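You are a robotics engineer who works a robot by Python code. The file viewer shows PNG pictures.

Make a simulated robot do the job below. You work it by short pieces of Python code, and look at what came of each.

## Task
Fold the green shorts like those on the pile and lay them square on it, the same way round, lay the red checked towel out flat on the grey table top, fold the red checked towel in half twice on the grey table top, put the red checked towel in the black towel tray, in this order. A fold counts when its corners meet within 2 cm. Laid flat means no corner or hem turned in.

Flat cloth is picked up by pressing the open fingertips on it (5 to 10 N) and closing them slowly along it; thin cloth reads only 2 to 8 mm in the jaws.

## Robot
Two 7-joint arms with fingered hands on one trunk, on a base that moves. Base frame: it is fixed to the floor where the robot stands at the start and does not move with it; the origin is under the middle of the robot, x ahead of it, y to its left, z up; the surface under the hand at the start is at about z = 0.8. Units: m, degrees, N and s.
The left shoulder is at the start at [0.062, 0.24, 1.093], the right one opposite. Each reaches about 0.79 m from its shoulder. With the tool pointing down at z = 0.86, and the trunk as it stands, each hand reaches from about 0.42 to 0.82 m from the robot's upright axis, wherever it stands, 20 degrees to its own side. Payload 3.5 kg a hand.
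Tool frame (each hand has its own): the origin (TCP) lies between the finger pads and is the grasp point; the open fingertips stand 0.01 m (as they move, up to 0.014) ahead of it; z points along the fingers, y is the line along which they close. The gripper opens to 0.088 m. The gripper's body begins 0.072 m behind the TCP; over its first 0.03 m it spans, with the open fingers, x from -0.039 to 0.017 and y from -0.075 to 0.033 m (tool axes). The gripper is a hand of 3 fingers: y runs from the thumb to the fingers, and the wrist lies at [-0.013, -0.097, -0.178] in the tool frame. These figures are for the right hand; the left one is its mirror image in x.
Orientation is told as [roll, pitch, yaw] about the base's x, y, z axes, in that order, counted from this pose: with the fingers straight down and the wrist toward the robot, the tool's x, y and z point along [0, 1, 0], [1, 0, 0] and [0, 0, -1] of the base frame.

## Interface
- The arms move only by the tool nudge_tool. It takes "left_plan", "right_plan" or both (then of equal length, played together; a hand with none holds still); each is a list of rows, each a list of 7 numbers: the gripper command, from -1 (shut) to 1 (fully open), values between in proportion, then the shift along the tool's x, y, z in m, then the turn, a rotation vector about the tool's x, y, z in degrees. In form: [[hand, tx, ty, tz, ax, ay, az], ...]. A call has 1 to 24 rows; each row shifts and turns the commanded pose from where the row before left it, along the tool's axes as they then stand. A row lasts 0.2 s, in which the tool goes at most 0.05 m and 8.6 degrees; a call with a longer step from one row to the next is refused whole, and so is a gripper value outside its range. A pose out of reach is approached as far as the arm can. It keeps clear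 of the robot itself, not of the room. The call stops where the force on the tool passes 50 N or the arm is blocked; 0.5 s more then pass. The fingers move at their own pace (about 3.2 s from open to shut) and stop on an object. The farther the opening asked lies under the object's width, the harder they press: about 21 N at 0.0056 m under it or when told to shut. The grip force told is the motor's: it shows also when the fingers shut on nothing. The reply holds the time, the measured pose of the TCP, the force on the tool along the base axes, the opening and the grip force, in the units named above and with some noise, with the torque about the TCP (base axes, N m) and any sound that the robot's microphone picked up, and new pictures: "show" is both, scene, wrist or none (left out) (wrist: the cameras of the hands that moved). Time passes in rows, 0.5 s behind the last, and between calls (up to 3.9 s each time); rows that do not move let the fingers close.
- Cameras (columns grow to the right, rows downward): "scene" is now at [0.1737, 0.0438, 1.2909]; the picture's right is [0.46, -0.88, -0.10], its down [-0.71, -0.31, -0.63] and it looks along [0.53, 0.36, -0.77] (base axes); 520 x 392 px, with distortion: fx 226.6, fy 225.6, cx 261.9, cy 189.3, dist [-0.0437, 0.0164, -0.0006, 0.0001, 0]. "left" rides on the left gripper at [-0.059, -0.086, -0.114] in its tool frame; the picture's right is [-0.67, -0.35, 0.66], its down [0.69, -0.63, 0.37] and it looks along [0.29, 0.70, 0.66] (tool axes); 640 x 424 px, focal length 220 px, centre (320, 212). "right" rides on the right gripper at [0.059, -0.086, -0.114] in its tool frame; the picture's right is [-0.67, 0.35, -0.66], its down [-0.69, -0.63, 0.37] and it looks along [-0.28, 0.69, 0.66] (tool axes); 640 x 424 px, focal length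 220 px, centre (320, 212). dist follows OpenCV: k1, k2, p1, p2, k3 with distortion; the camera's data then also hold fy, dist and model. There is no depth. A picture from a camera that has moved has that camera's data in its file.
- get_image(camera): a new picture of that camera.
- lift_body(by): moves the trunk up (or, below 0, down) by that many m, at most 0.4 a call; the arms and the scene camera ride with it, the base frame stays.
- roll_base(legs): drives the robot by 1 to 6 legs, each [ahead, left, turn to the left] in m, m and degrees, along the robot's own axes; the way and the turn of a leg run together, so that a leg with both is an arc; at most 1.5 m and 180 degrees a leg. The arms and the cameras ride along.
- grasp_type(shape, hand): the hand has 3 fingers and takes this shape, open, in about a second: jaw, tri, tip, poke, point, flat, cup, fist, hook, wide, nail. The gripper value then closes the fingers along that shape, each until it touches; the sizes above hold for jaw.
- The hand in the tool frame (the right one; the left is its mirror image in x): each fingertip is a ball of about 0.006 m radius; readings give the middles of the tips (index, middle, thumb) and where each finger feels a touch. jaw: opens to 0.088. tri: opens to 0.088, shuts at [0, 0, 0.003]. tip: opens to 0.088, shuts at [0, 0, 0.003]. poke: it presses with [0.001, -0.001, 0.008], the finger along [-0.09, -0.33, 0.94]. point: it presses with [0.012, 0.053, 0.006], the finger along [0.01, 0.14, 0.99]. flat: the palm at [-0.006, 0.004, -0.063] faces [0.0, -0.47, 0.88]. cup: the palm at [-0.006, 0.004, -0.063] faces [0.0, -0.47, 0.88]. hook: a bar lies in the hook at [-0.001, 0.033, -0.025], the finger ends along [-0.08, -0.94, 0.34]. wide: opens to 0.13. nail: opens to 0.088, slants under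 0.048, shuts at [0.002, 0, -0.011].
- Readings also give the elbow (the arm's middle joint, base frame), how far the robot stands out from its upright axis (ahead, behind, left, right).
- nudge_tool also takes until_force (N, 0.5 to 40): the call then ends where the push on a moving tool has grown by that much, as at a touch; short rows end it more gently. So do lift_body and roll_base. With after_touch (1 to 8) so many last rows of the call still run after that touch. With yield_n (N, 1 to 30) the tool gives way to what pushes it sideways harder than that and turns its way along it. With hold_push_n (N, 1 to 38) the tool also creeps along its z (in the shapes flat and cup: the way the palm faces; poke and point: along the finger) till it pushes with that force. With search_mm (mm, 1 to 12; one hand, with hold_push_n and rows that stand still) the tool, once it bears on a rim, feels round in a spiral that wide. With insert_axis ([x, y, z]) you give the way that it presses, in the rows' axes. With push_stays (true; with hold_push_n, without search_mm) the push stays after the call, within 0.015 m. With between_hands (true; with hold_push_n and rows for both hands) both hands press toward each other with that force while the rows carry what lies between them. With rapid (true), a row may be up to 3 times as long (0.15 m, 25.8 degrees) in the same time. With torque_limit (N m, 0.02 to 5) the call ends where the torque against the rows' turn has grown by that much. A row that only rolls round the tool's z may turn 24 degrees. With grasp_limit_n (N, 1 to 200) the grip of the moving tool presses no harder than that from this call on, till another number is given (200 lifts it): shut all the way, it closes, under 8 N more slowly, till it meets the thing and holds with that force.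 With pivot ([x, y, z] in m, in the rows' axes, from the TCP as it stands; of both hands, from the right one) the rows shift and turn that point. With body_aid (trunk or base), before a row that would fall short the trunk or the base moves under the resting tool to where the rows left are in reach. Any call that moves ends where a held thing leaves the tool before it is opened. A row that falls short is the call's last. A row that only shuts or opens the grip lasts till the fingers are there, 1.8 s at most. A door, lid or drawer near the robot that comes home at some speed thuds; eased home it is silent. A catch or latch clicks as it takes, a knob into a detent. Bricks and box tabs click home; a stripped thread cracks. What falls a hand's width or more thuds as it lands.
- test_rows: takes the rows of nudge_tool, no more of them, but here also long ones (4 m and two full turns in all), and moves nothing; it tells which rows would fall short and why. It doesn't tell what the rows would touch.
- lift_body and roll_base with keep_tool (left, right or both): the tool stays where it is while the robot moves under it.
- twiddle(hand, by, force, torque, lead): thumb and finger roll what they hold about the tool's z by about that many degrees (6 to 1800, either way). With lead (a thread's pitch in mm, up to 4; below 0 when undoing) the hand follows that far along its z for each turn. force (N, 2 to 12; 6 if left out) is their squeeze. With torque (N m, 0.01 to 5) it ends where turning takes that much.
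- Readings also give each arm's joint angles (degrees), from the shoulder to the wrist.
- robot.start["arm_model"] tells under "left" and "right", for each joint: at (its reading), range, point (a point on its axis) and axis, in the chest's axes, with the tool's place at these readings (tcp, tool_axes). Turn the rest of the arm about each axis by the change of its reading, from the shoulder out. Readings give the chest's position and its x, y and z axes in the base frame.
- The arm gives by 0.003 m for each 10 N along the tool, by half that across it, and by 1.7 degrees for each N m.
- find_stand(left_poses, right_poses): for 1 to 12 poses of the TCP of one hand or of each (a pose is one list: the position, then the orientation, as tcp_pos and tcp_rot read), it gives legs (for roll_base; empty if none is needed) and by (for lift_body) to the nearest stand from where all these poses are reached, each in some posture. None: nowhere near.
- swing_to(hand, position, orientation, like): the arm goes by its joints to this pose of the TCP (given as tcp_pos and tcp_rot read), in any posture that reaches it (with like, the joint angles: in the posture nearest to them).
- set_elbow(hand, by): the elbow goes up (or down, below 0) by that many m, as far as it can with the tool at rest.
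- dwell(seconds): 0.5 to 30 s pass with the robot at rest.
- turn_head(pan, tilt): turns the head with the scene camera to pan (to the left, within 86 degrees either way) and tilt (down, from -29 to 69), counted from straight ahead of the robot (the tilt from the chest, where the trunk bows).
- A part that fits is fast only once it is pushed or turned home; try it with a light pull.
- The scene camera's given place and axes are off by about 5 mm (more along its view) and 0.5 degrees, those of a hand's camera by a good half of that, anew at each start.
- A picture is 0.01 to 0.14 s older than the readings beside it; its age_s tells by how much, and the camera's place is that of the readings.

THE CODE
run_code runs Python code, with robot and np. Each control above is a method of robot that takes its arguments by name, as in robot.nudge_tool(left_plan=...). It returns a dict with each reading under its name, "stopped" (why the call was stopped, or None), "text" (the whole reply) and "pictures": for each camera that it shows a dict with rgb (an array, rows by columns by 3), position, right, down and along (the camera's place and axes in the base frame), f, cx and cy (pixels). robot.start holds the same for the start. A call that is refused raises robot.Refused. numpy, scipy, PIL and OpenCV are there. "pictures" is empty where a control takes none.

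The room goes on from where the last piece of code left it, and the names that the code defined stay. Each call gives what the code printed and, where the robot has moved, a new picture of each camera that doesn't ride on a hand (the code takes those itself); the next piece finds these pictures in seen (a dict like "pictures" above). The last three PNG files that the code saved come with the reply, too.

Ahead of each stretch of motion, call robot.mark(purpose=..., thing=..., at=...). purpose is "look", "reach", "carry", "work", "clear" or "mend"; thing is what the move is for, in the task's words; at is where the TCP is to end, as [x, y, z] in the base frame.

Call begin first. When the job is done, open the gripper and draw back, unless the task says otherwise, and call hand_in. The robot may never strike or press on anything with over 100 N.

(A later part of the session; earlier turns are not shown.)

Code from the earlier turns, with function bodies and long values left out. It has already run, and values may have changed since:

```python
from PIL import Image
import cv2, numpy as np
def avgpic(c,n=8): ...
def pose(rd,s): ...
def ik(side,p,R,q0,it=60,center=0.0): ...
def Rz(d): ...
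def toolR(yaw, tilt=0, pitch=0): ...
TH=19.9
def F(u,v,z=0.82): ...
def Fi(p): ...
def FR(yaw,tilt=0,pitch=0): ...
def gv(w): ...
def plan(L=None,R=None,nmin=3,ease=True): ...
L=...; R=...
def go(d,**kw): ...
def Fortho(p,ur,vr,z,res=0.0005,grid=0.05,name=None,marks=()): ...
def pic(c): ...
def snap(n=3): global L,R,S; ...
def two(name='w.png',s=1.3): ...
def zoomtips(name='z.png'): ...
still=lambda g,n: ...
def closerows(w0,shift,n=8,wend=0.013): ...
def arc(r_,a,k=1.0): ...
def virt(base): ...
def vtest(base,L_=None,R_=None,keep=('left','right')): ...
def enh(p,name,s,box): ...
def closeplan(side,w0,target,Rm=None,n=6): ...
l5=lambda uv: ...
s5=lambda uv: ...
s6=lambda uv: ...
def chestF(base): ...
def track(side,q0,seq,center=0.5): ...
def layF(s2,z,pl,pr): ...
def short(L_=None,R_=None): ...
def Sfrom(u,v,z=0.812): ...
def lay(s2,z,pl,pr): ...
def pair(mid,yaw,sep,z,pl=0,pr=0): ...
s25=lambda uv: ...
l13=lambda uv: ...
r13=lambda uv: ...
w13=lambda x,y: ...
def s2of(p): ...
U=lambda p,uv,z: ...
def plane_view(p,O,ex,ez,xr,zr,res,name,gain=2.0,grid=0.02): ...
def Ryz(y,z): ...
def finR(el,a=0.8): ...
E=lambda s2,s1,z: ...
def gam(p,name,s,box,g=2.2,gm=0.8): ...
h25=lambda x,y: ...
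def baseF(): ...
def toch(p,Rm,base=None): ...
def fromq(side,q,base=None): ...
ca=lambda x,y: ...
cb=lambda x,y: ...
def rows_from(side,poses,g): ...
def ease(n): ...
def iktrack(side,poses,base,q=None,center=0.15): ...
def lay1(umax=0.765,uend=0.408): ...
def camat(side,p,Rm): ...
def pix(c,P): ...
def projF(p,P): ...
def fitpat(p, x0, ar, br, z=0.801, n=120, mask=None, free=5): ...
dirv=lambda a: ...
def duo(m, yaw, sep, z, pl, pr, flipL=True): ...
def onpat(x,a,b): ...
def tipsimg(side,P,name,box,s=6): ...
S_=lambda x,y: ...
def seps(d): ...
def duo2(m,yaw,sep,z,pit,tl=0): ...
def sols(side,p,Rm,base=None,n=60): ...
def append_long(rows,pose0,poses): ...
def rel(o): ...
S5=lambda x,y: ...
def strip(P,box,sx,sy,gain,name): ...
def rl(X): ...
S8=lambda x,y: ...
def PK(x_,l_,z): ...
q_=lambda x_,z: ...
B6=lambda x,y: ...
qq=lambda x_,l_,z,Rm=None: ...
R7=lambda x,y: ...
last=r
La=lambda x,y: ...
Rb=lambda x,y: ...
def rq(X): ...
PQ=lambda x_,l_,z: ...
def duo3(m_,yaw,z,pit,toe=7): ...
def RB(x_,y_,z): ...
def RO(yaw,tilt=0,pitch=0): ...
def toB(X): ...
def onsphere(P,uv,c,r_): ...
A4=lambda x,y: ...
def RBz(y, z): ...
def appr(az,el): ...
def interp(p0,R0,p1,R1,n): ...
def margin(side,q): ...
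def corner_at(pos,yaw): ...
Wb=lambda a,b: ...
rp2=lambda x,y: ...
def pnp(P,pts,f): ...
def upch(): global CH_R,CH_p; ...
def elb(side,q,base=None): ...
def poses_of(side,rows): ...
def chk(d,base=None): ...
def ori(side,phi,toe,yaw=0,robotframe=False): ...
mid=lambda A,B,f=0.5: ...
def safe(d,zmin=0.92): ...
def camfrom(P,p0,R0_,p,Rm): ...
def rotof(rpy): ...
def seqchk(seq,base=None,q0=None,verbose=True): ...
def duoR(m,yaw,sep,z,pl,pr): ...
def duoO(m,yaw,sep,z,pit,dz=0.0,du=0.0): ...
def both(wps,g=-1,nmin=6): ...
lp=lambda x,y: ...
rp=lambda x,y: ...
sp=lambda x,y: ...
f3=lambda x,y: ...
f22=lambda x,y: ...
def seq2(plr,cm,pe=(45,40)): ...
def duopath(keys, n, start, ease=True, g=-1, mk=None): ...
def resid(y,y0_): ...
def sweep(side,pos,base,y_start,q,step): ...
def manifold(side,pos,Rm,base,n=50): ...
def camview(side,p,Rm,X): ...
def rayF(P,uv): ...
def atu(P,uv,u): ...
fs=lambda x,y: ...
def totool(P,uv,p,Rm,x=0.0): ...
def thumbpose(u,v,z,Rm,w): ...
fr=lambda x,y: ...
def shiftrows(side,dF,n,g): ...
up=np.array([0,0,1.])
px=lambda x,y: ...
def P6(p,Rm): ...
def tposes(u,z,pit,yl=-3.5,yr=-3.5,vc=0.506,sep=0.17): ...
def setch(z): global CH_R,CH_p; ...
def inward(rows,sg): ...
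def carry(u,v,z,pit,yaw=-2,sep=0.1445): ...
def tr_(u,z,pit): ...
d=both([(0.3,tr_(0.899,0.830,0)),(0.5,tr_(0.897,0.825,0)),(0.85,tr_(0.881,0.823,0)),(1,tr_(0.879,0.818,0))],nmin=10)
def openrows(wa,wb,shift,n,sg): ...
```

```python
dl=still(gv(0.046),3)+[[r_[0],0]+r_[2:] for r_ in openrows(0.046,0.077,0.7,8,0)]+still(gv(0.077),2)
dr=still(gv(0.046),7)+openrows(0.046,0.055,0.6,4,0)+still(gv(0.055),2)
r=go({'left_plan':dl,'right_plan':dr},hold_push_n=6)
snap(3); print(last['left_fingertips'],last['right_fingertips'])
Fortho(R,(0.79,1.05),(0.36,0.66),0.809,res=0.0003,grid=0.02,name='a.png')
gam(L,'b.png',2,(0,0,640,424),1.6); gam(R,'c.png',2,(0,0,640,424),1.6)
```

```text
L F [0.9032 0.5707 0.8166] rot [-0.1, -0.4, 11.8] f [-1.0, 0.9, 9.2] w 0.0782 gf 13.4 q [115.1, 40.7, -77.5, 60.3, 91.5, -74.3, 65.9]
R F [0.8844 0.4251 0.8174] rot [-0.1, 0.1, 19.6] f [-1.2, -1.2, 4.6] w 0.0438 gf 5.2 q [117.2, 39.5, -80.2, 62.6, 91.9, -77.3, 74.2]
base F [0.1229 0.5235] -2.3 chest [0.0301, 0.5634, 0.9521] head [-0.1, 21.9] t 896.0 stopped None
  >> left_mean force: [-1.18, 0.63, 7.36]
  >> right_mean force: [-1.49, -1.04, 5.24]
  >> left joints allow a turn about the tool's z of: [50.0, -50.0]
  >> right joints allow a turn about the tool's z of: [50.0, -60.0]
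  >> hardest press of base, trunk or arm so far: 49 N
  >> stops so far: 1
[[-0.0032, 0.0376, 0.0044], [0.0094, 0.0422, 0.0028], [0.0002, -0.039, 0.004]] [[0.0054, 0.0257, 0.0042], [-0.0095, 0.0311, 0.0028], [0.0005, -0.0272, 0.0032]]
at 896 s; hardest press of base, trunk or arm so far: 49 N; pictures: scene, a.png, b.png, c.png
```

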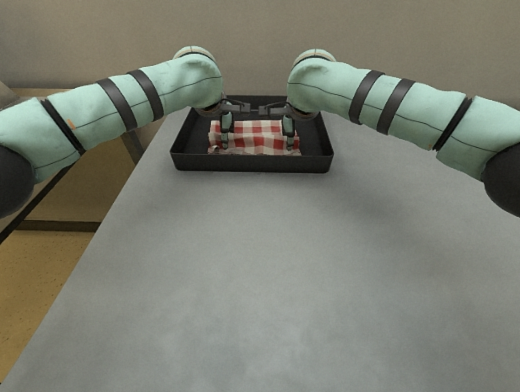

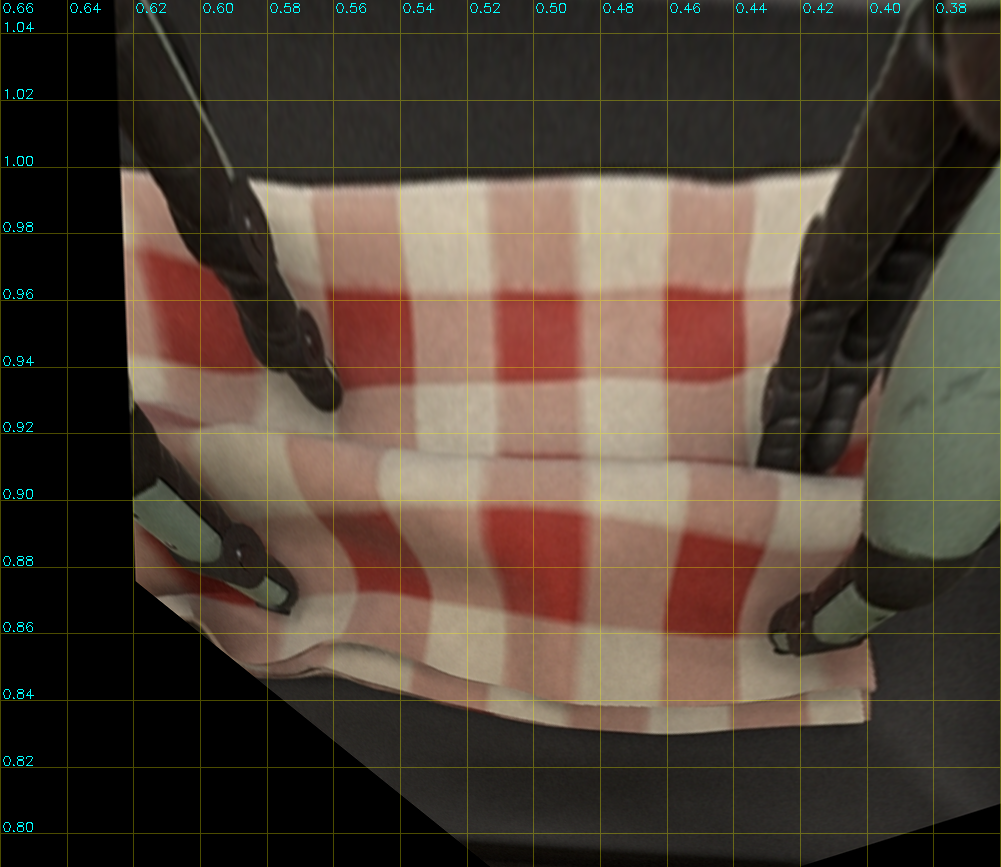

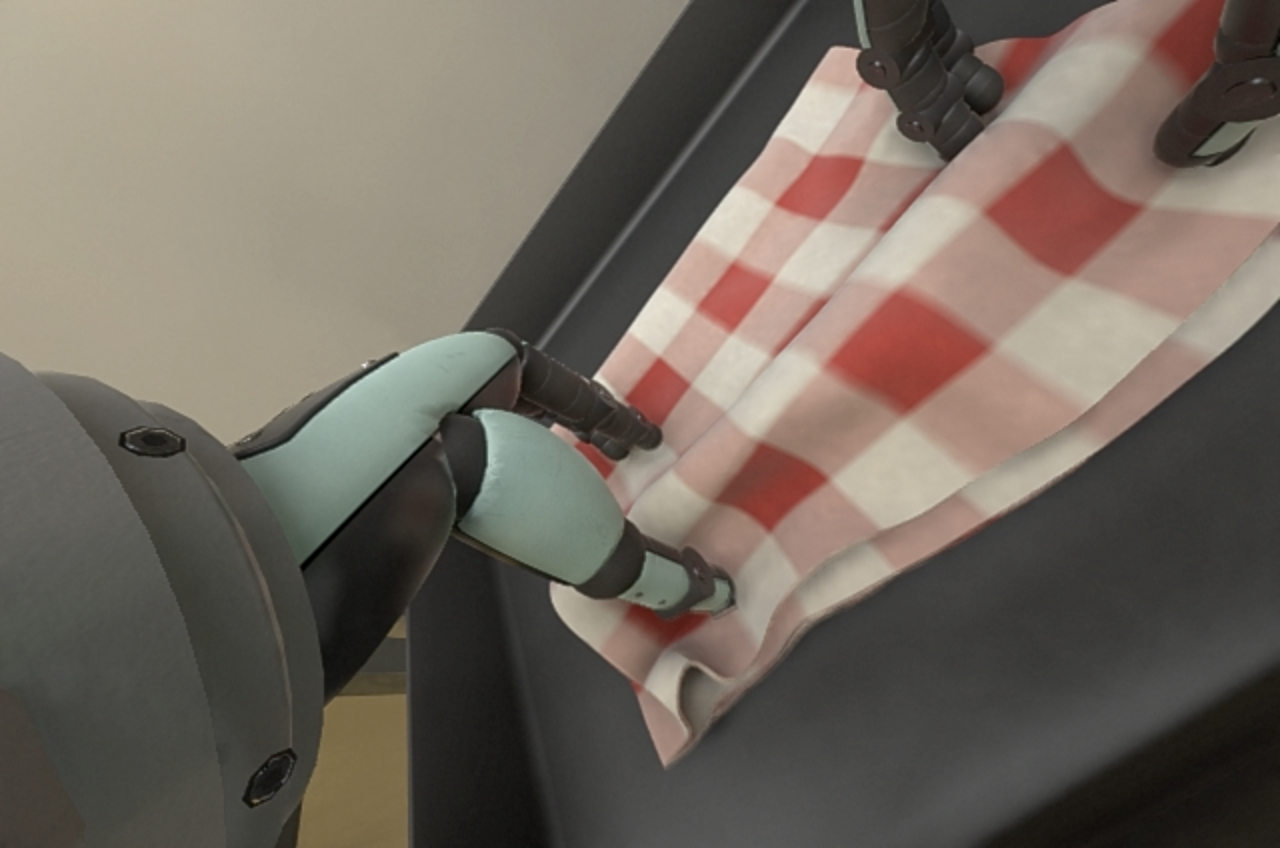

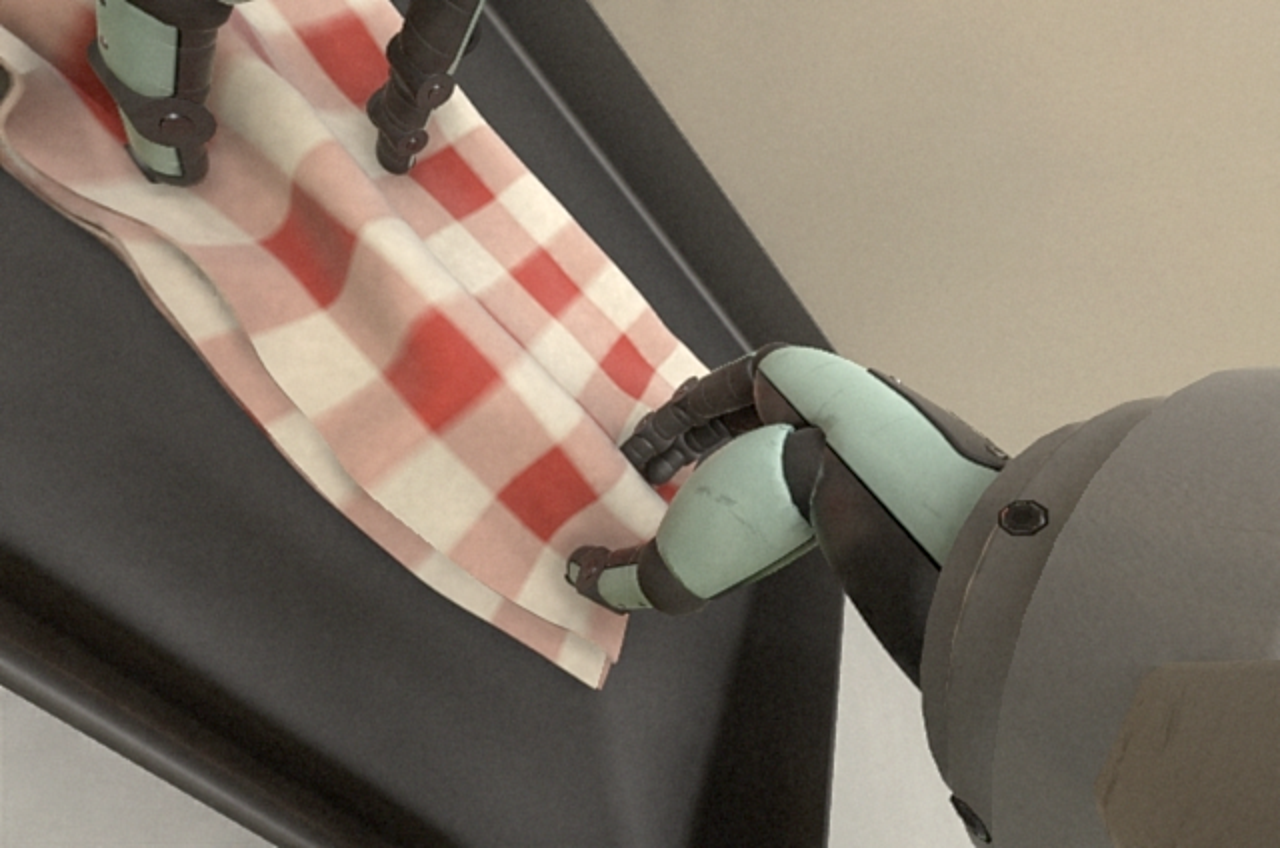

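```python
pL,RL0=pose(last,'left'); pR,RR0=pose(last,'right')
gl=gv(0.077); gr=gv(0.055)
plh=(F(0.905,0.585,0.868),FR(-14,0,18)); prh=(F(0.890,0.405,0.868),FR(6,0,18))
d=plan(L=[(0.45,pL+0.025*up,RL0,gl),(1,*plh,gv(0.05))],R=[(0.45,pR+0.025*up,RR0,gr),(1,*prh,gv(0.05))],nmin=9)
robot.mark(purpose='clear',thing='red checked towel',at=list(map(float,prh[0])))
if safe(d,0.92):
    r=go(d)
    snap(4)
    gam(S,'a.png',5,(150,80,350,190),1.7); gam(L,'b.png',2,(0,0,640,424),1.6); gam(R,'c.png',2,(0,0,640,424),1.6)
```

```text
left 9 ikerr 0.0 margin 55.0 elbow z over table 0.976 min 0.976 end q [109, 52, -68, 80, 71, -66, 69]
right 9 ikerr 0.0 margin 53.0 elbow z over table 0.98 min 0.98 end q [111, 50, -71, 81, 70, -70, 77]
SAFE
L F [0.904  0.5709 0.8344] rot [0.0, -0.1, 11.9] f [-0.4, 3.5, -1.7] w 0.0776 gf 0.0 q [116.8, 41.0, -76.6, 59.9, 93.5, -76.9, 65.7]
R F [0.8857 0.4251 0.8356] rot [-0.2, 0.2, 19.6] f [-0.2, -1.2, -3.3] w 0.0532 gf 0.0 q [118.8, 39.9, -79.3, 62.4, 93.7, -79.6, 73.9]
base F [0.1229 0.5234] -2.3 chest [0.0327, 0.5643, 0.9516] head [-0.1, 21.9] t 897.5 stopped stopped in row 4 (left hand): the held thing left the tool; the commanded pose is now the measured one
  >> left joints allow a turn about the tool's z of: [50.0, -50.0]
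  >> right joints allow a turn about the tool's z of: [40.0, -60.0]
  >> hardest press of base, trunk or arm so far: 49 N
  >> stops so far: 1
  >> stopped in row 4 (left hand): the held thing left the tool; the commanded pose is now the measured one
at 898 s; hardest press of base, trunk or arm so far: 49 N; pictures: scene, a.png, b.png, c.png
```

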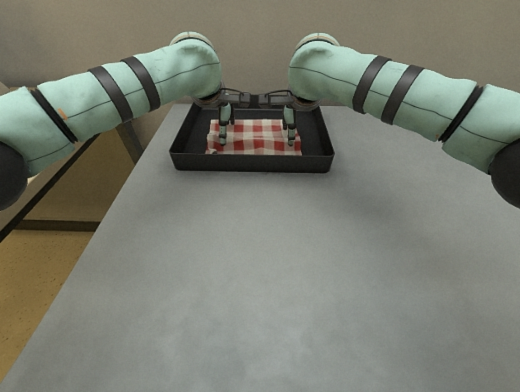

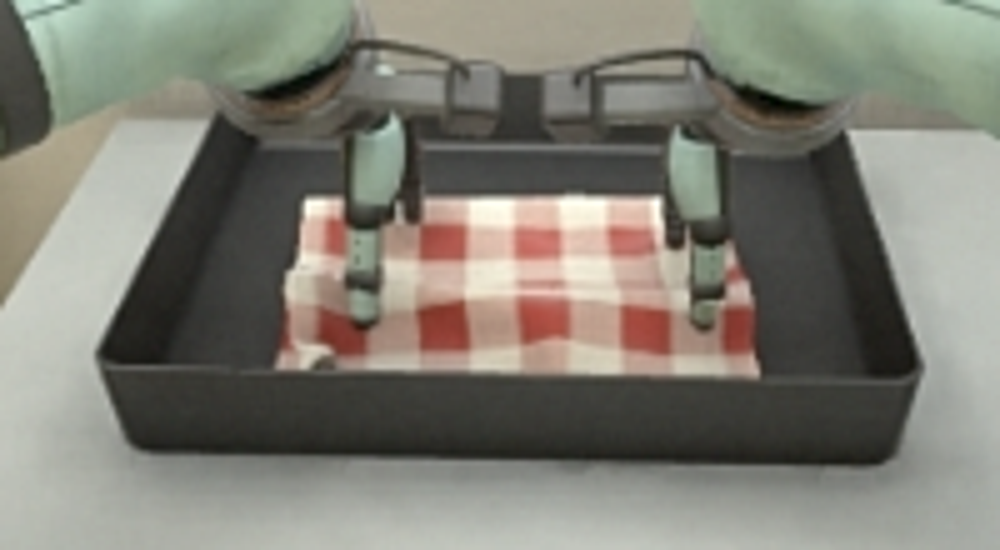

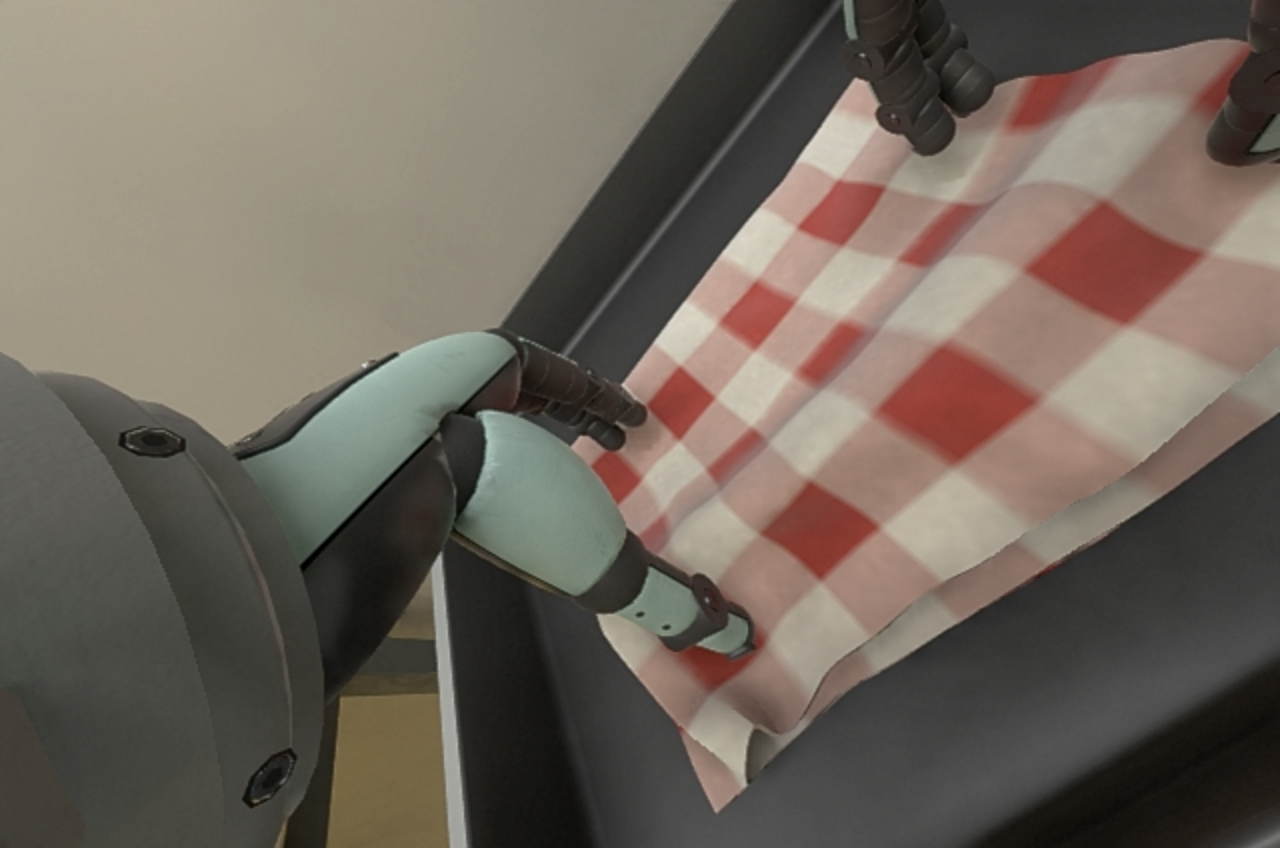

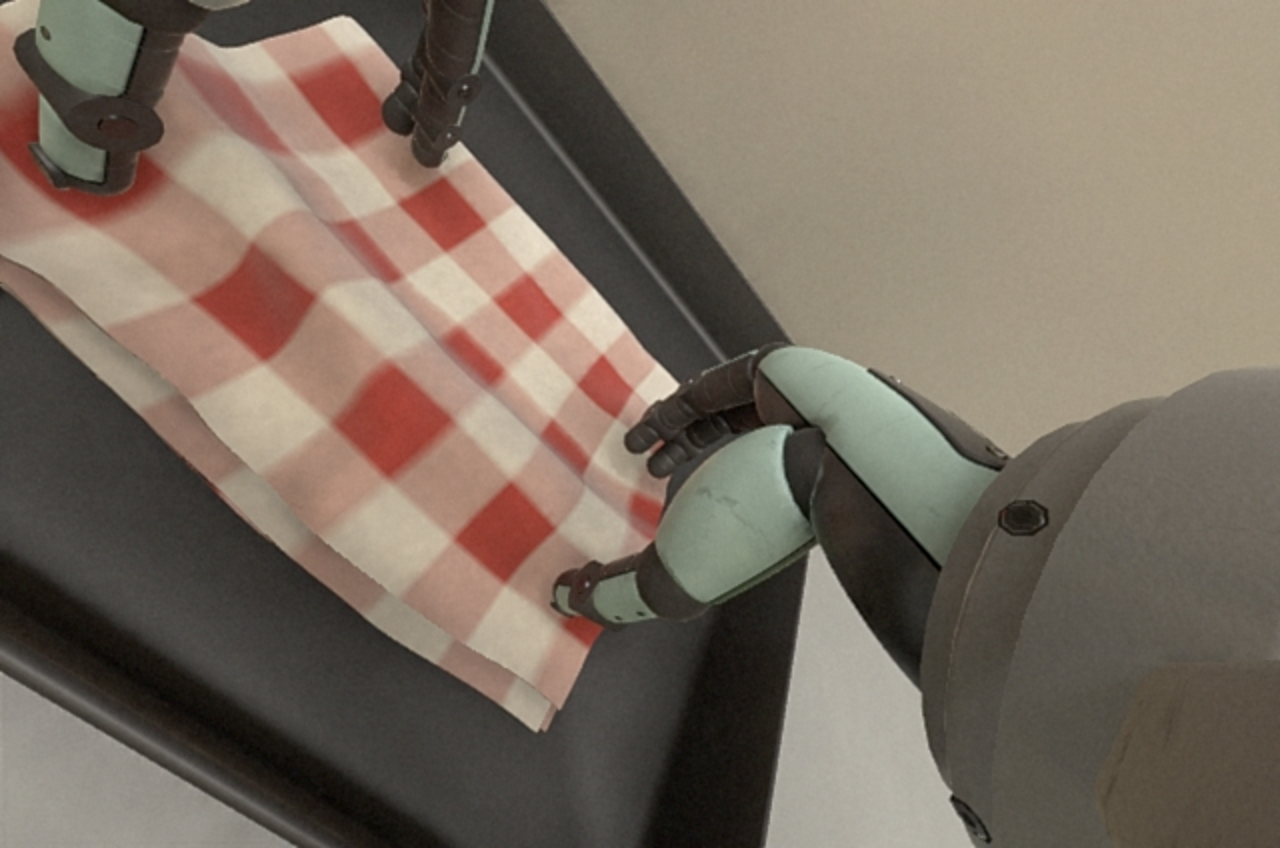

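```python
pL,RL0=pose(last,'left'); pR,RR0=pose(last,'right')
plh=(F(0.905,0.675,0.895),FR(-18,0,25)); prh=(F(0.885,0.290,0.895),FR(14,0,25))
d=plan(L=[(0.4,F(0.903,0.585,0.882),FR(-11,0,8),gv(0.07)),(1,*plh,gv(0.06))],R=[(0.4,F(0.885,0.405,0.882),FR(3,0,8),gv(0.06)),(1,*prh,gv(0.06))],nmin=9)
robot.mark(purpose='clear',thing='red checked towel',at=list(map(float,prh[0])))
if safe(d,0.92):
    r=go(d)
    snap(8)
    gam(S,'a.png',5,(150,80,350,190),1.7); gam(L,'b.png',2,(0,0,640,424),1.6); gam(R,'c.png',2,(0,0,640,424),1.6)
```

```text
left 9 ikerr 0.0 margin 53.0 elbow z over table 0.977 min 0.977 end q [103, 67, -63, 87, 71, -52, 56]
right 9 ikerr 0.0 margin 51.0 elbow z over table 0.978 min 0.978 end q [103, 69, -64, 87, 73, -50, 53]
SAFE
L F [0.904  0.6754 0.8953] rot [0.0, -24.8, 1.9] f [0.4, 1.4, 0.2] w 0.0612 gf 0.1 q [107.5, 68.8, -69.9, 88.2, 71.6, -50.0, 58.3]
R F [0.8845 0.2905 0.8956] rot [-0.2, -24.9, 33.8] f [0.3, -0.2, 0.1] w 0.0604 gf 0.0 q [107.9, 71.0, -71.4, 88.6, 73.4, -47.2, 55.1]
base F [0.1229 0.5234] -2.3 chest [0.0323, 0.5641, 0.9518] head [-0.1, 21.9] t 900.4 stopped None
  >> left joints allow a turn about the tool's z of: [80.0, -100.0]
  >> right joints allow a turn about the tool's z of: [100.0, -10.0]
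  >> hardest press of base, trunk or arm so far: 49 N
  >> stops so far: 1
at 900 s; hardest press of base, trunk or arm so far: 49 N; pictures: scene, a.png, b.png, c.png
```

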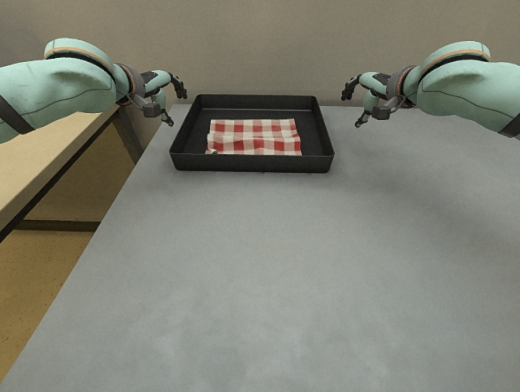

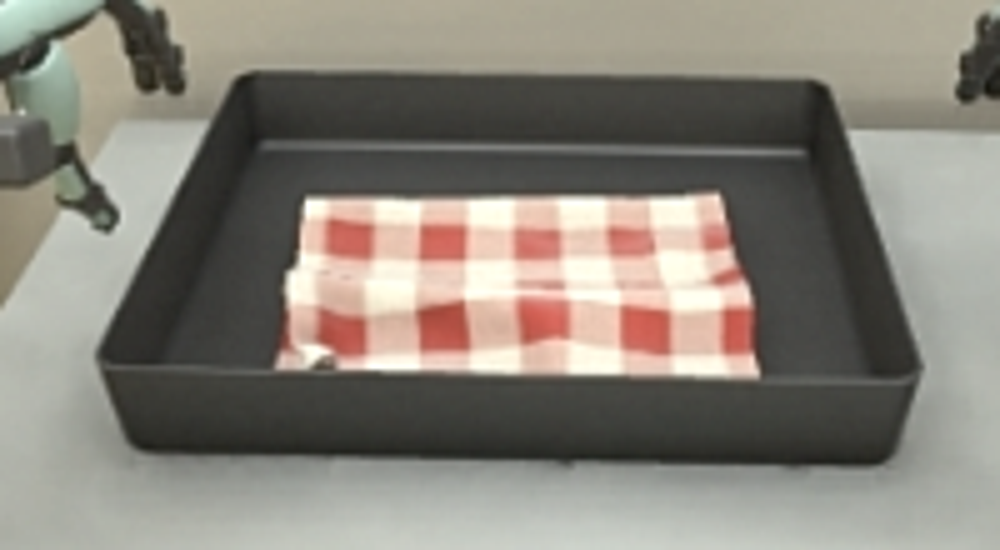

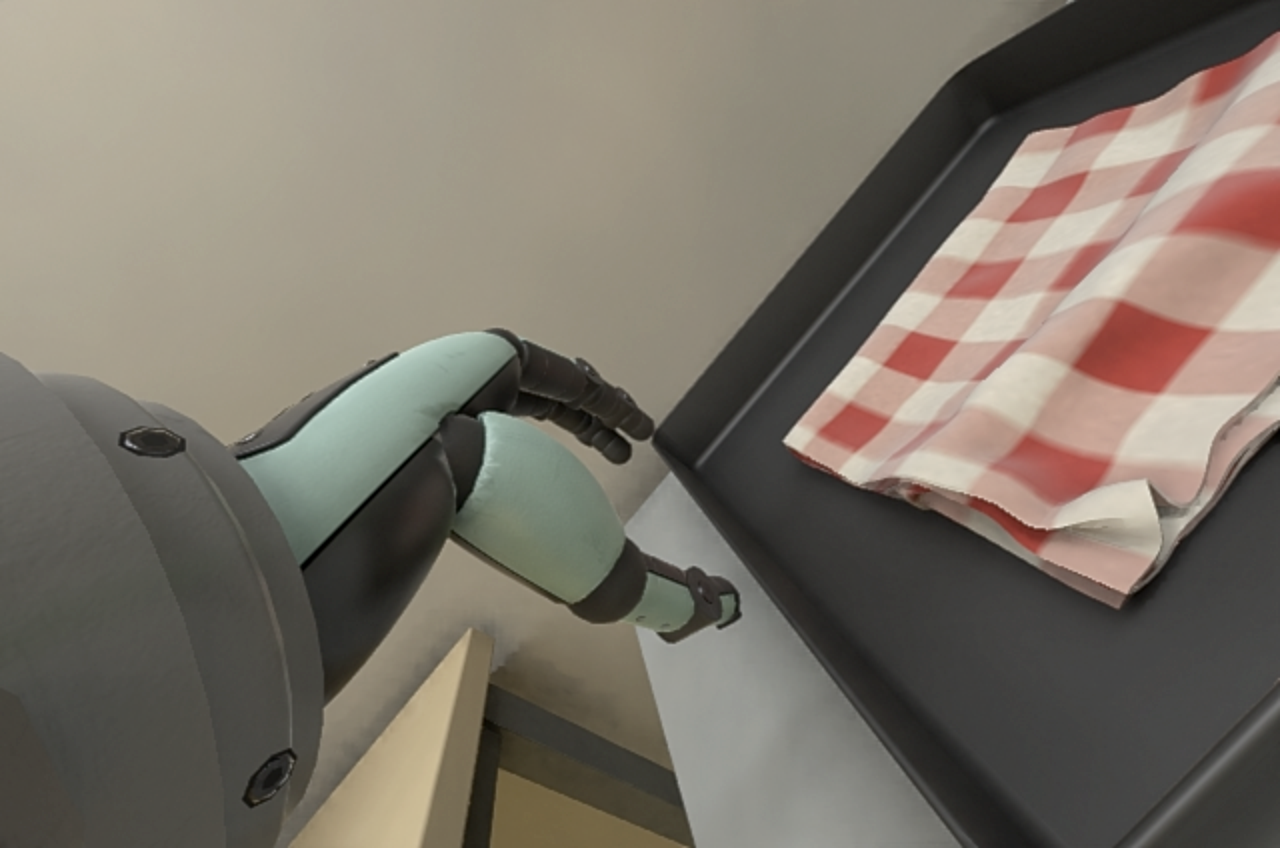

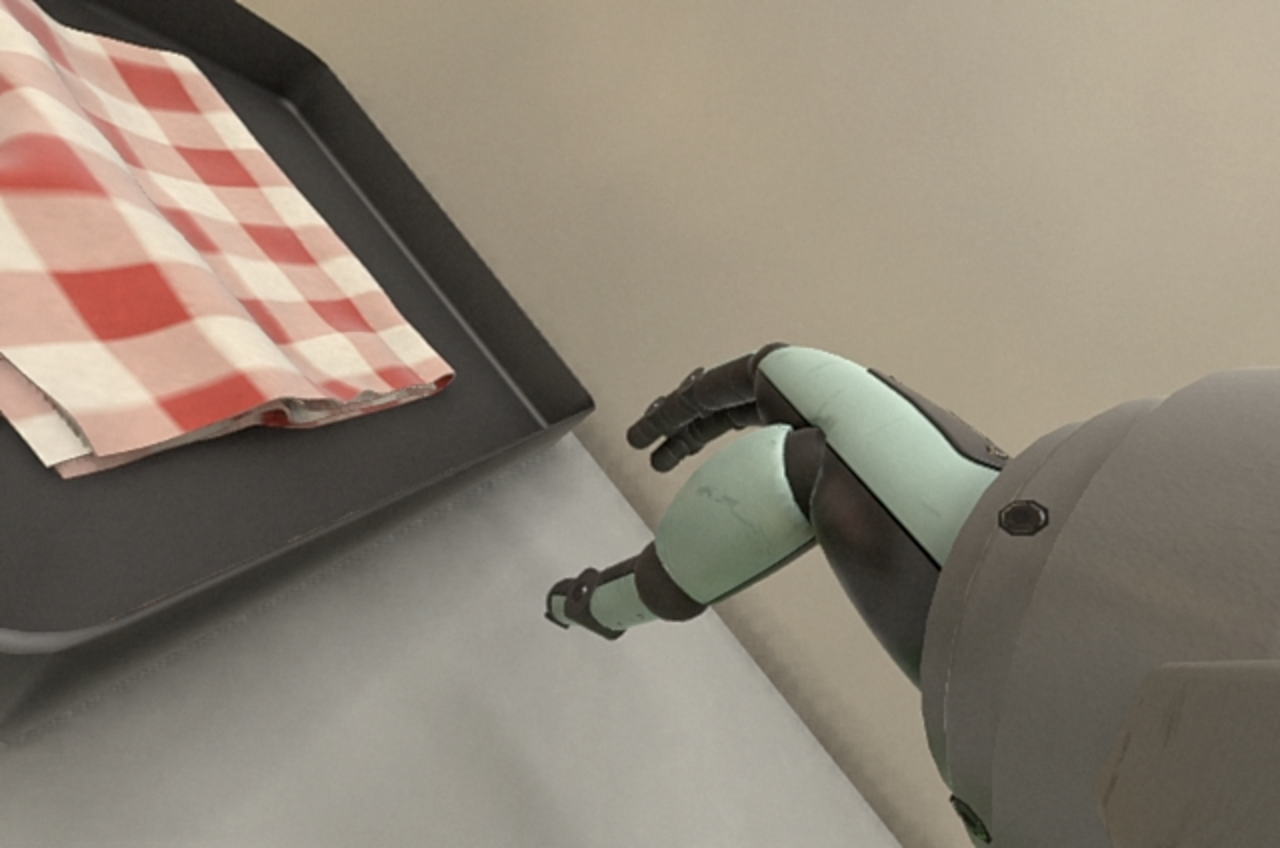

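```python
R8=avgpic('right',16)
gam(R8,'a.png',14,(10,195,100,250),1.7)
gam(R8,'b.png',12,(80,170,190,230),1.7)
gam(L,'c.png',7,(420,210,620,320),1.6)
print(Fi(R8['position']))
```

```text
[0.7438 0.3178 0.9659]
at 900 s; hardest press of base, trunk or arm so far: 49 N; pictures: a.png, b.png, c.png
```

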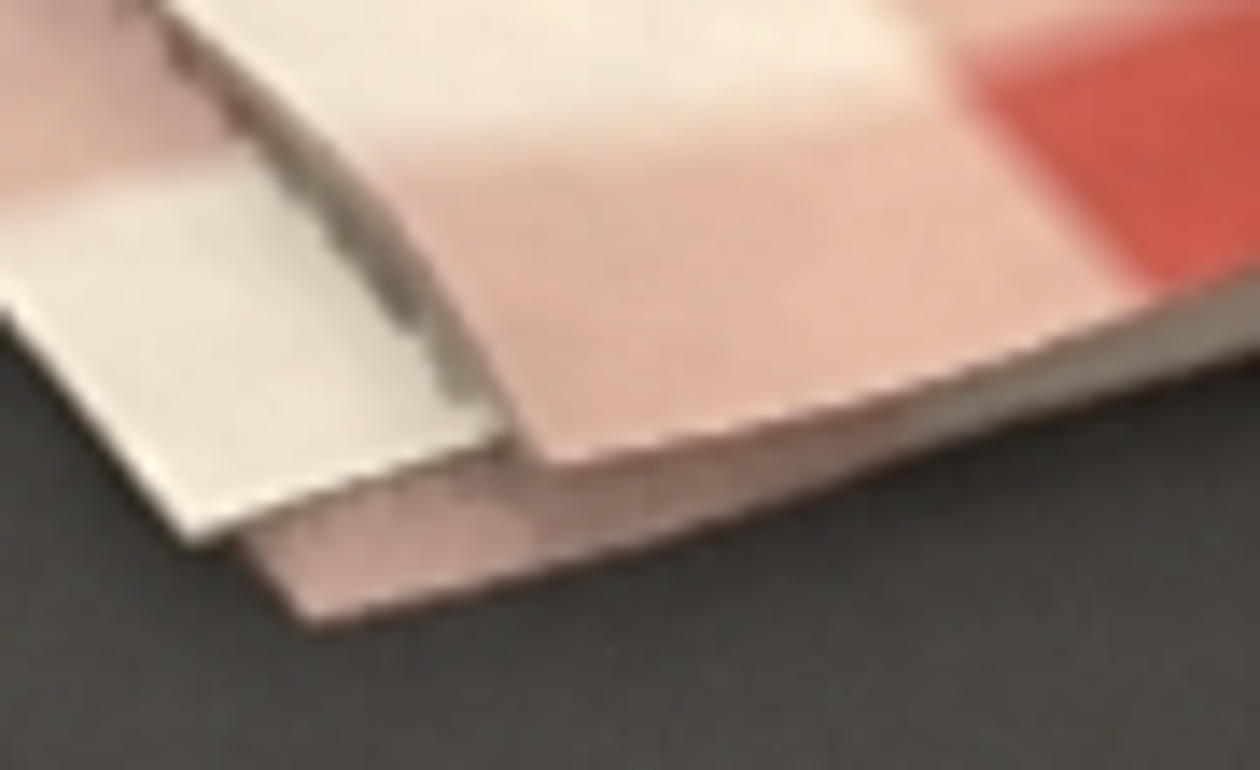

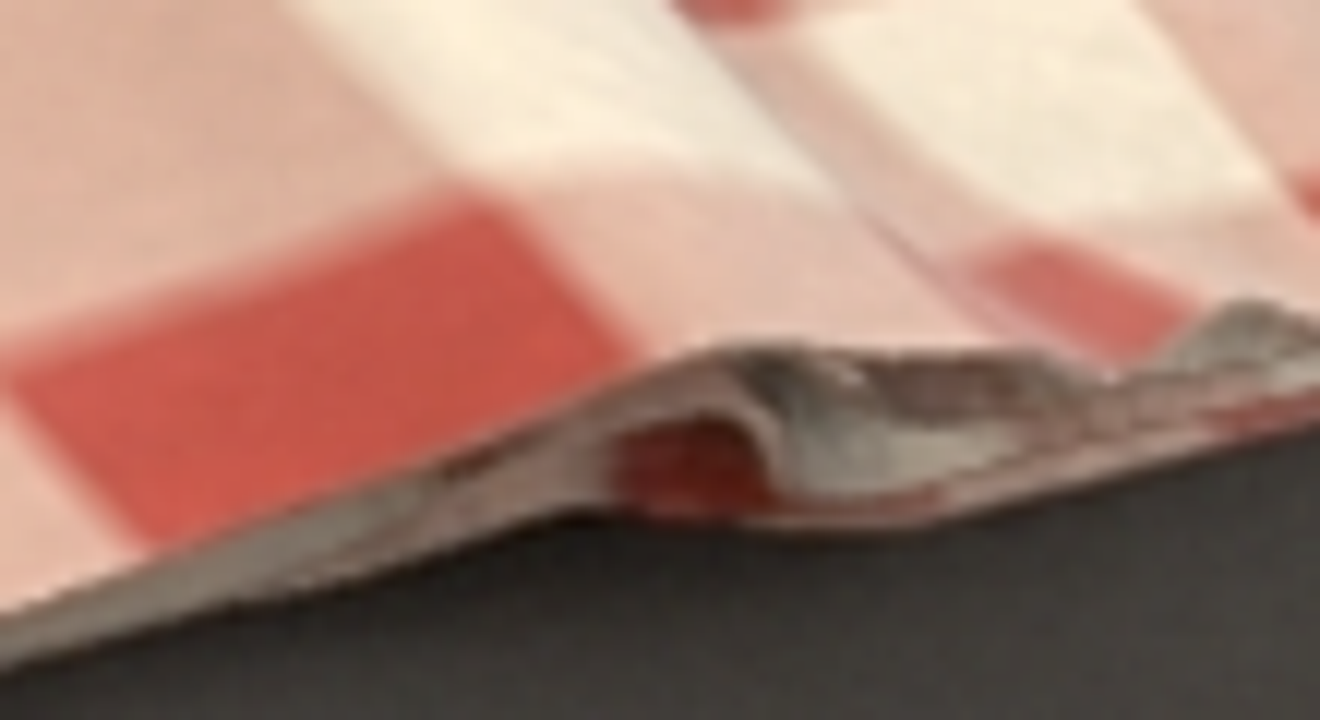

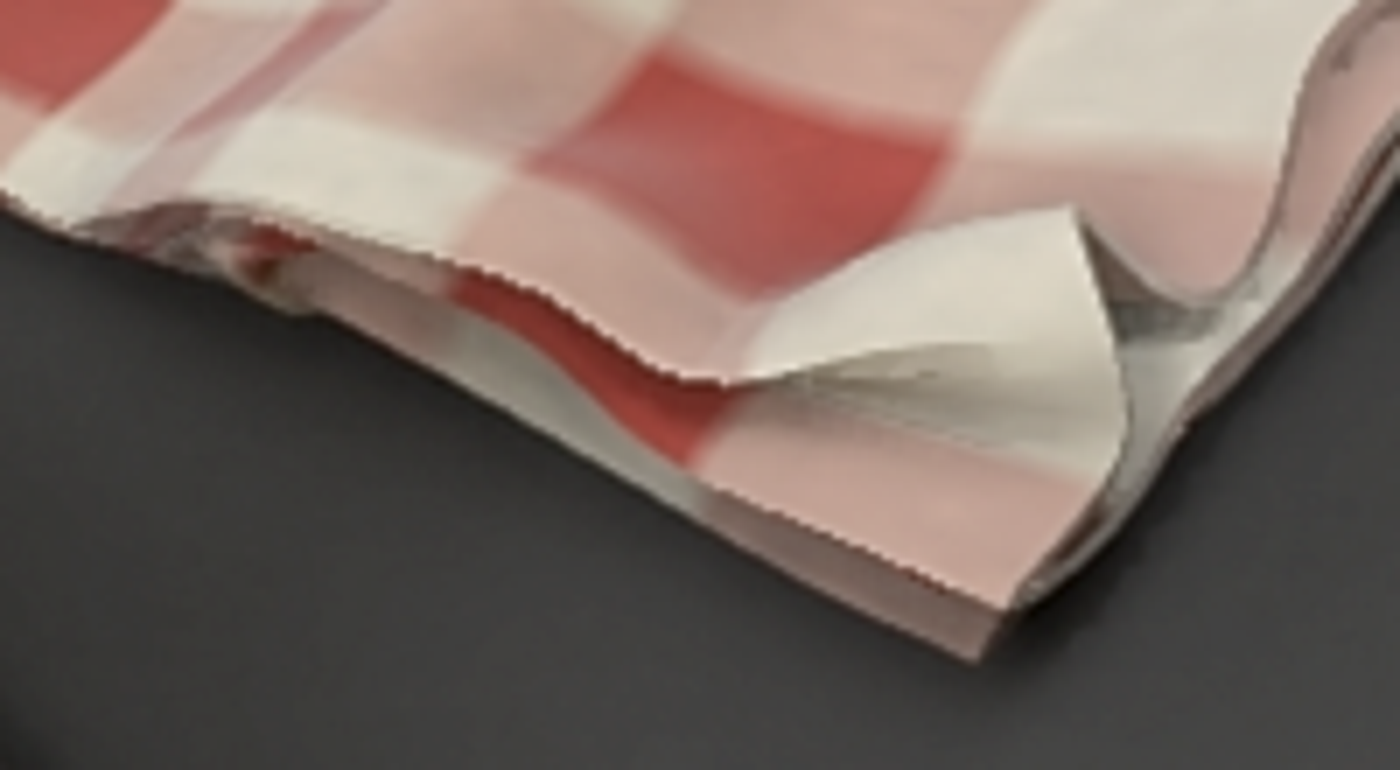

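```python
pa=lambda x,y:(10+x/14-0.5,195+y/14-0.5); pb=lambda x,y:(80+x/12-0.5,170+y/12-0.5)
for n_,uv,z in (('B2 corner',pa(312,632),0.805),('T2 corner',pa(185,548),0.807),('T1 corner',pa(548,470),0.810),('B2 s1',pa(900,450),0.808),('T1 s1',pa(1165,295),0.813)): print(n_,U(R8,uv,z))
for n_,uv,zs in (('B1 red near',pb(610,490),(0.806,0.810,0.814)),('B1 red far',pb(950,500),(0.806,)),('B1 3rd red near',pb(1210,432),(0.806,)),('B2 s2',pb(340,585),(0.807,0.811,0.815)),('B2 apex',pb(715,405),(0.812,0.816,0.82)),('B2 s4',pb(1010,440),(0.807,)),('T1 s2',pb(640,360),(0.816,0.82,0.824))):
    print(n_,[U(R8,uv,z).tolist() for z in zs])
im=R8['rgb'][170:230,80:190]/255.; Image.fromarray(np.clip(255*(2.6*im)**0.8,0,255).astype(np.uint8)).resize((1320,720),Image.LANCZOS).save('a.png')
Fortho(R8,(0.80,1.02),(0.37,0.44),0.806,res=0.0002,grid=0.02,name='b.png')
```

```text
B2 corner [0.8221 0.3979 0.805 ]
T2 corner [0.8201 0.4015 0.807 ]
T1 corner [0.8283 0.3998 0.81  ]
B2 s1 [0.8391 0.398  0.808 ]
T1 s1 [0.8482 0.4    0.813 ]
B1 red near [[0.8761, 0.4013, 0.806], [0.8728, 0.3992, 0.81], [0.8695, 0.3971, 0.814]]
B1 red far [[0.8953, 0.3945, 0.806]]
B1 3rd red near [[0.9183, 0.3944, 0.806]]
B2 s2 [[0.8585, 0.3987, 0.807], [0.8556, 0.3966, 0.811], [0.8528, 0.3946, 0.815]]
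B2 apex [[0.8807, 0.4024, 0.812], [0.8772, 0.4002, 0.816], [0.8736, 0.398, 0.82]]
B2 s4 [[0.9019, 0.3974, 0.807]]
T1 s2 [[0.8753, 0.4043, 0.816], [0.8718, 0.402, 0.82], [0.8683, 0.3997, 0.824]]
at 900 s; hardest press of base, trunk or arm so far: 49 N; pictures: a.png, b.png
```

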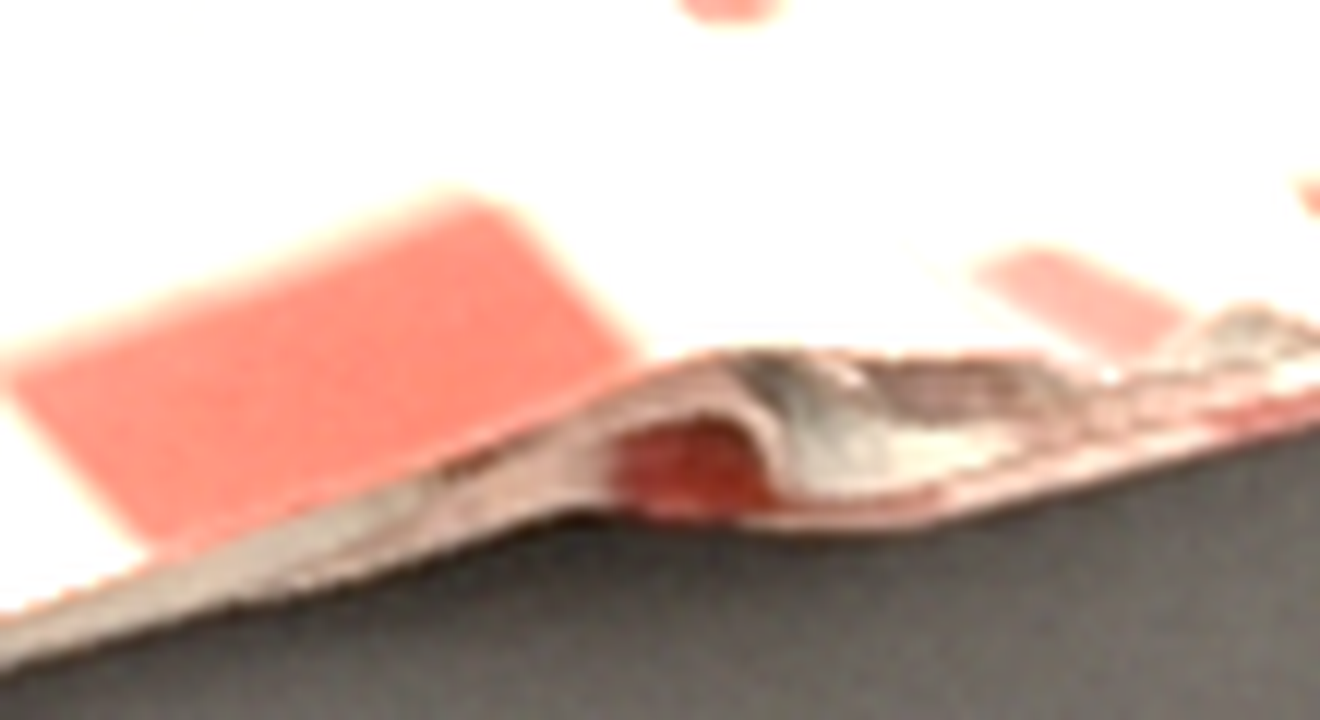

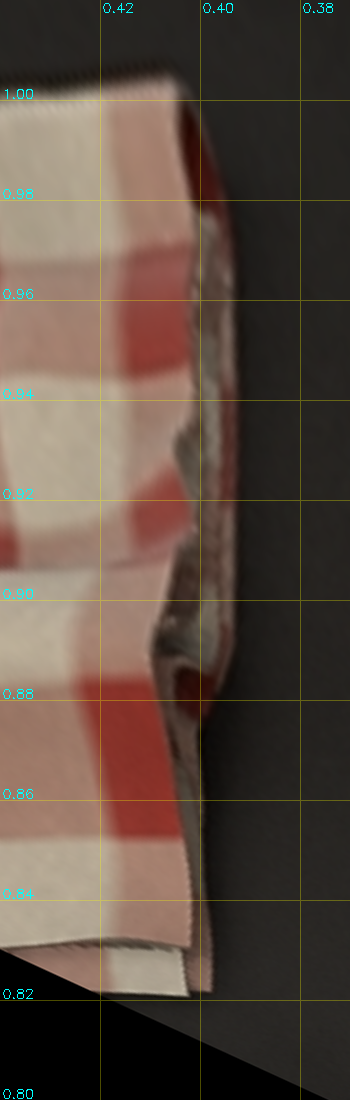

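```python
upch(); b0=baseF(); q0_=np.array(last['right_joint angles'])
camt=np.array([0.059,-0.086,-0.114]); cr_=np.array([-0.67,0.35,-0.66]); cd_=np.array([-0.69,-0.63,0.37]); ca_=np.array([-0.28,0.69,0.66])
res=[]
for yaw in (15,30,45,60):
  for tilt in (-20,0,20,40):
    for pit in (0,15,30,45):
      Rm=toolR(yaw,tilt,pit)
      for cu in (0.72,0.76,0.80,0.84):
        for cv,cz in ((0.29,0.895),(0.26,0.92),(0.22,0.95)):
            c=np.array([cu,cv,cz]); p=c-Rm@camt
            tips=[p+Rm@np.array(t_) for t_ in ([0,0.03,0.01],[0,-0.03,0.01],[0,-0.045,-0.04],[0,0.045,-0.04],[-0.013,-0.097,-0.178])]
            if any(t_[2]<(0.868 if t_[1]>0.305 and t_[0]>0.76 else 0.822) for t_ in tips) or tips[-1][2]<0.91: continue
            ok=True; uvs=[]
            for X in ([0.822,0.398,0.805],[0.89,0.396,0.806]):
                dd=Rm.T@(np.array(X)-c); z=dd@ca_; uv=(320+220*(dd@cr_)/z,212+220*(dd@cd_)/z); uvs.append(np.round(uv))
                ok&=z>0 and 8<uv[0]<265 and 8<uv[1]<416
            if not ok: continue
            q,e=ik('right',*toch(F(*p),Rz(TH)@Rm,b0),q0_,center=0.05)
            if e<1e-3 and margin('right',q)>10 and elb('right',q,b0)[2]>0.92:
                res.append((round(float(np.linalg.norm(np.array([0.85,0.398,0.805])-c)),3),round(z,3),yaw,tilt,pit,c.tolist(),p.round(3).tolist(),[u_.tolist() for u_ in uvs],q.round(0).astype(int).tolist(),round(float(np.abs(q-q0_).max()))))
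res.sort(key=lambda o:o[0])
for o in res[:25]: print(o)
```

```text
(0.167, np.float64(0.161), 45, -20, 30, [0.76, 0.29, 0.895], [0.91, 0.307, 0.863], [[72.0, 106.0], [191.0, 168.0]], [105, 67, -77, 80, 83, -20, 6], 49)
(0.186, np.float64(0.165), 45, 0, 30, [0.8, 0.26, 0.92], [0.935, 0.311, 0.864], [[27.0, 162.0], [172.0, 202.0]], [98, 52, -51, 49, 132, -52, -33], 89)
(0.186, np.float64(0.157), 60, -20, 30, [0.8, 0.26, 0.92], [0.941, 0.315, 0.888], [[11.0, 91.0], [153.0, 177.0]], [99, 54, -52, 54, 129, -46, -47], 102)
(0.191, np.float64(0.179), 30, -20, 30, [0.72, 0.29, 0.895], [0.869, 0.267, 0.863], [[90.0, 82.0], [187.0, 130.0]], [99, 76, -71, 98, 49, -39, 54], 25)
(0.191, np.float64(0.187), 30, 0, 45, [0.72, 0.29, 0.895], [0.872, 0.31, 0.875], [[97.0, 227.0], [188.0, 237.0]], [88, 73, -61, 93, 44, -12, 52], 35)
(0.191, np.float64(0.2), 45, -20, 30, [0.72, 0.29, 0.895], [0.87, 0.307, 0.863], [[155.0, 149.0], [225.0, 186.0]], [102, 74, -74, 93, 68, -23, 24], 32)
(0.191, np.float64(0.179), 45, -20, 45, [0.72, 0.29, 0.895], [0.873, 0.31, 0.894], [[70.0, 192.0], [165.0, 225.0]], [90, 74, -60, 95, 35, -15, 49], 39)
(0.201, np.float64(0.181), 15, 20, 30, [0.76, 0.26, 0.92], [0.898, 0.28, 0.853], [[43.0, 229.0], [169.0, 214.0]], [95, 69, -65, 76, 112, -24, 7], 48)
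(0.201, np.float64(0.179), 30, 0, 30, [0.76, 0.26, 0.92], [0.903, 0.275, 0.864], [[36.0, 150.0], [166.0, 176.0]], [100, 69, -69, 76, 107, -27, -1], 56)
(0.201, np.float64(0.186), 45, -20, 15, [0.76, 0.26, 0.92], [0.901, 0.268, 0.858], [[127.0, 49.0], [222.0, 116.0]], [107, 66, -73, 74, 102, -43, -7], 62)
(0.201, np.float64(0.172), 45, -20, 30, [0.76, 0.26, 0.92], [0.91, 0.277, 0.888], [[27.0, 82.0], [156.0, 150.0]], [105, 70, -73, 78, 99, -24, -9], 64)
(0.201, np.float64(0.199), 45, 0, 30, [0.76, 0.26, 0.92], [0.895, 0.311, 0.864], [[126.0, 189.0], [217.0, 214.0]], [95, 62, -56, 68, 129, -43, -26], 81)
(0.201, np.float64(0.191), 60, -20, 30, [0.76, 0.26, 0.92], [0.901, 0.315, 0.888], [[109.0, 149.0], [196.0, 203.0]], [97, 64, -58, 72, 125, -38, -39], 95)
(0.222, np.float64(0.186), 15, 0, 30, [0.72, 0.26, 0.92], [0.862, 0.237, 0.864], [[26.0, 122.0], [144.0, 141.0]], [97, 80, -69, 95, 62, -33, 55], 14)
(0.222, np.float64(0.219), 15, 20, 30, [0.72, 0.26, 0.92], [0.858, 0.28, 0.853], [[128.0, 218.0], [207.0, 209.0]], [95, 77, -69, 89, 100, -19, 21], 34)
(0.222, np.float64(0.197), 15, 20, 45, [0.72, 0.26, 0.92], [0.87, 0.283, 0.891], [[60.0, 276.0], [163.0, 263.0]], [92, 78, -67, 91, 62, -2, 46], 45)
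(0.222, np.float64(0.194), 30, -20, 15, [0.72, 0.26, 0.92], [0.859, 0.231, 0.858], [[128.0, 21.0], [216.0, 77.0]], [107, 77, -75, 92, 79, -49, 31], 25)
(0.222, np.float64(0.181), 30, -20, 30, [0.72, 0.26, 0.92], [0.869, 0.237, 0.888], [[28.0, 53.0], [146.0, 110.0]], [101, 80, -71, 96, 57, -36, 45], 16)
(0.222, np.float64(0.216), 30, 0, 30, [0.72, 0.26, 0.92], [0.863, 0.275, 0.864], [[124.0, 167.0], [205.0, 184.0]], [100, 77, -72, 89, 96, -24, 13], 42)
(0.222, np.float64(0.194), 30, 0, 45, [0.72, 0.26, 0.92], [0.872, 0.28, 0.9], [[42.0, 221.0], [149.0, 233.0]], [97, 79, -71, 92, 61, -6, 37], 42)
(0.222, np.float64(0.223), 45, -20, 15, [0.72, 0.26, 0.92], [0.861, 0.268, 0.858], [[191.0, 94.0], [252.0, 137.0]], [106, 74, -74, 87, 96, -42, 3], 52)
(0.222, np.float64(0.21), 45, -20, 30, [0.72, 0.26, 0.92], [0.87, 0.277, 0.888], [[116.0, 128.0], [194.0, 170.0]], [105, 77, -75, 91, 85, -23, 8], 47)
(0.222, np.float64(0.184), 45, -20, 45, [0.72, 0.26, 0.92], [0.873, 0.28, 0.919], [[12.0, 172.0], [125.0, 211.0]], [96, 79, -67, 94, 49, -9, 37], 38)
(0.222, np.float64(0.233), 45, 0, 30, [0.72, 0.26, 0.92], [0.855, 0.311, 0.864], [[186.0, 205.0], [249.0, 222.0]], [94, 71, -60, 82, 126, -35, -21], 76)
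(0.222, np.float64(0.226), 60, -20, 30, [0.72, 0.26, 0.92], [0.861, 0.315, 0.888], [[167.0, 184.0], [226.0, 221.0]], [97, 72, -63, 85, 121, -31, -33], 88)
at 900 s; hardest press of base, trunk or arm so far: 49 N; pictures: none, as the robot has not moved
```

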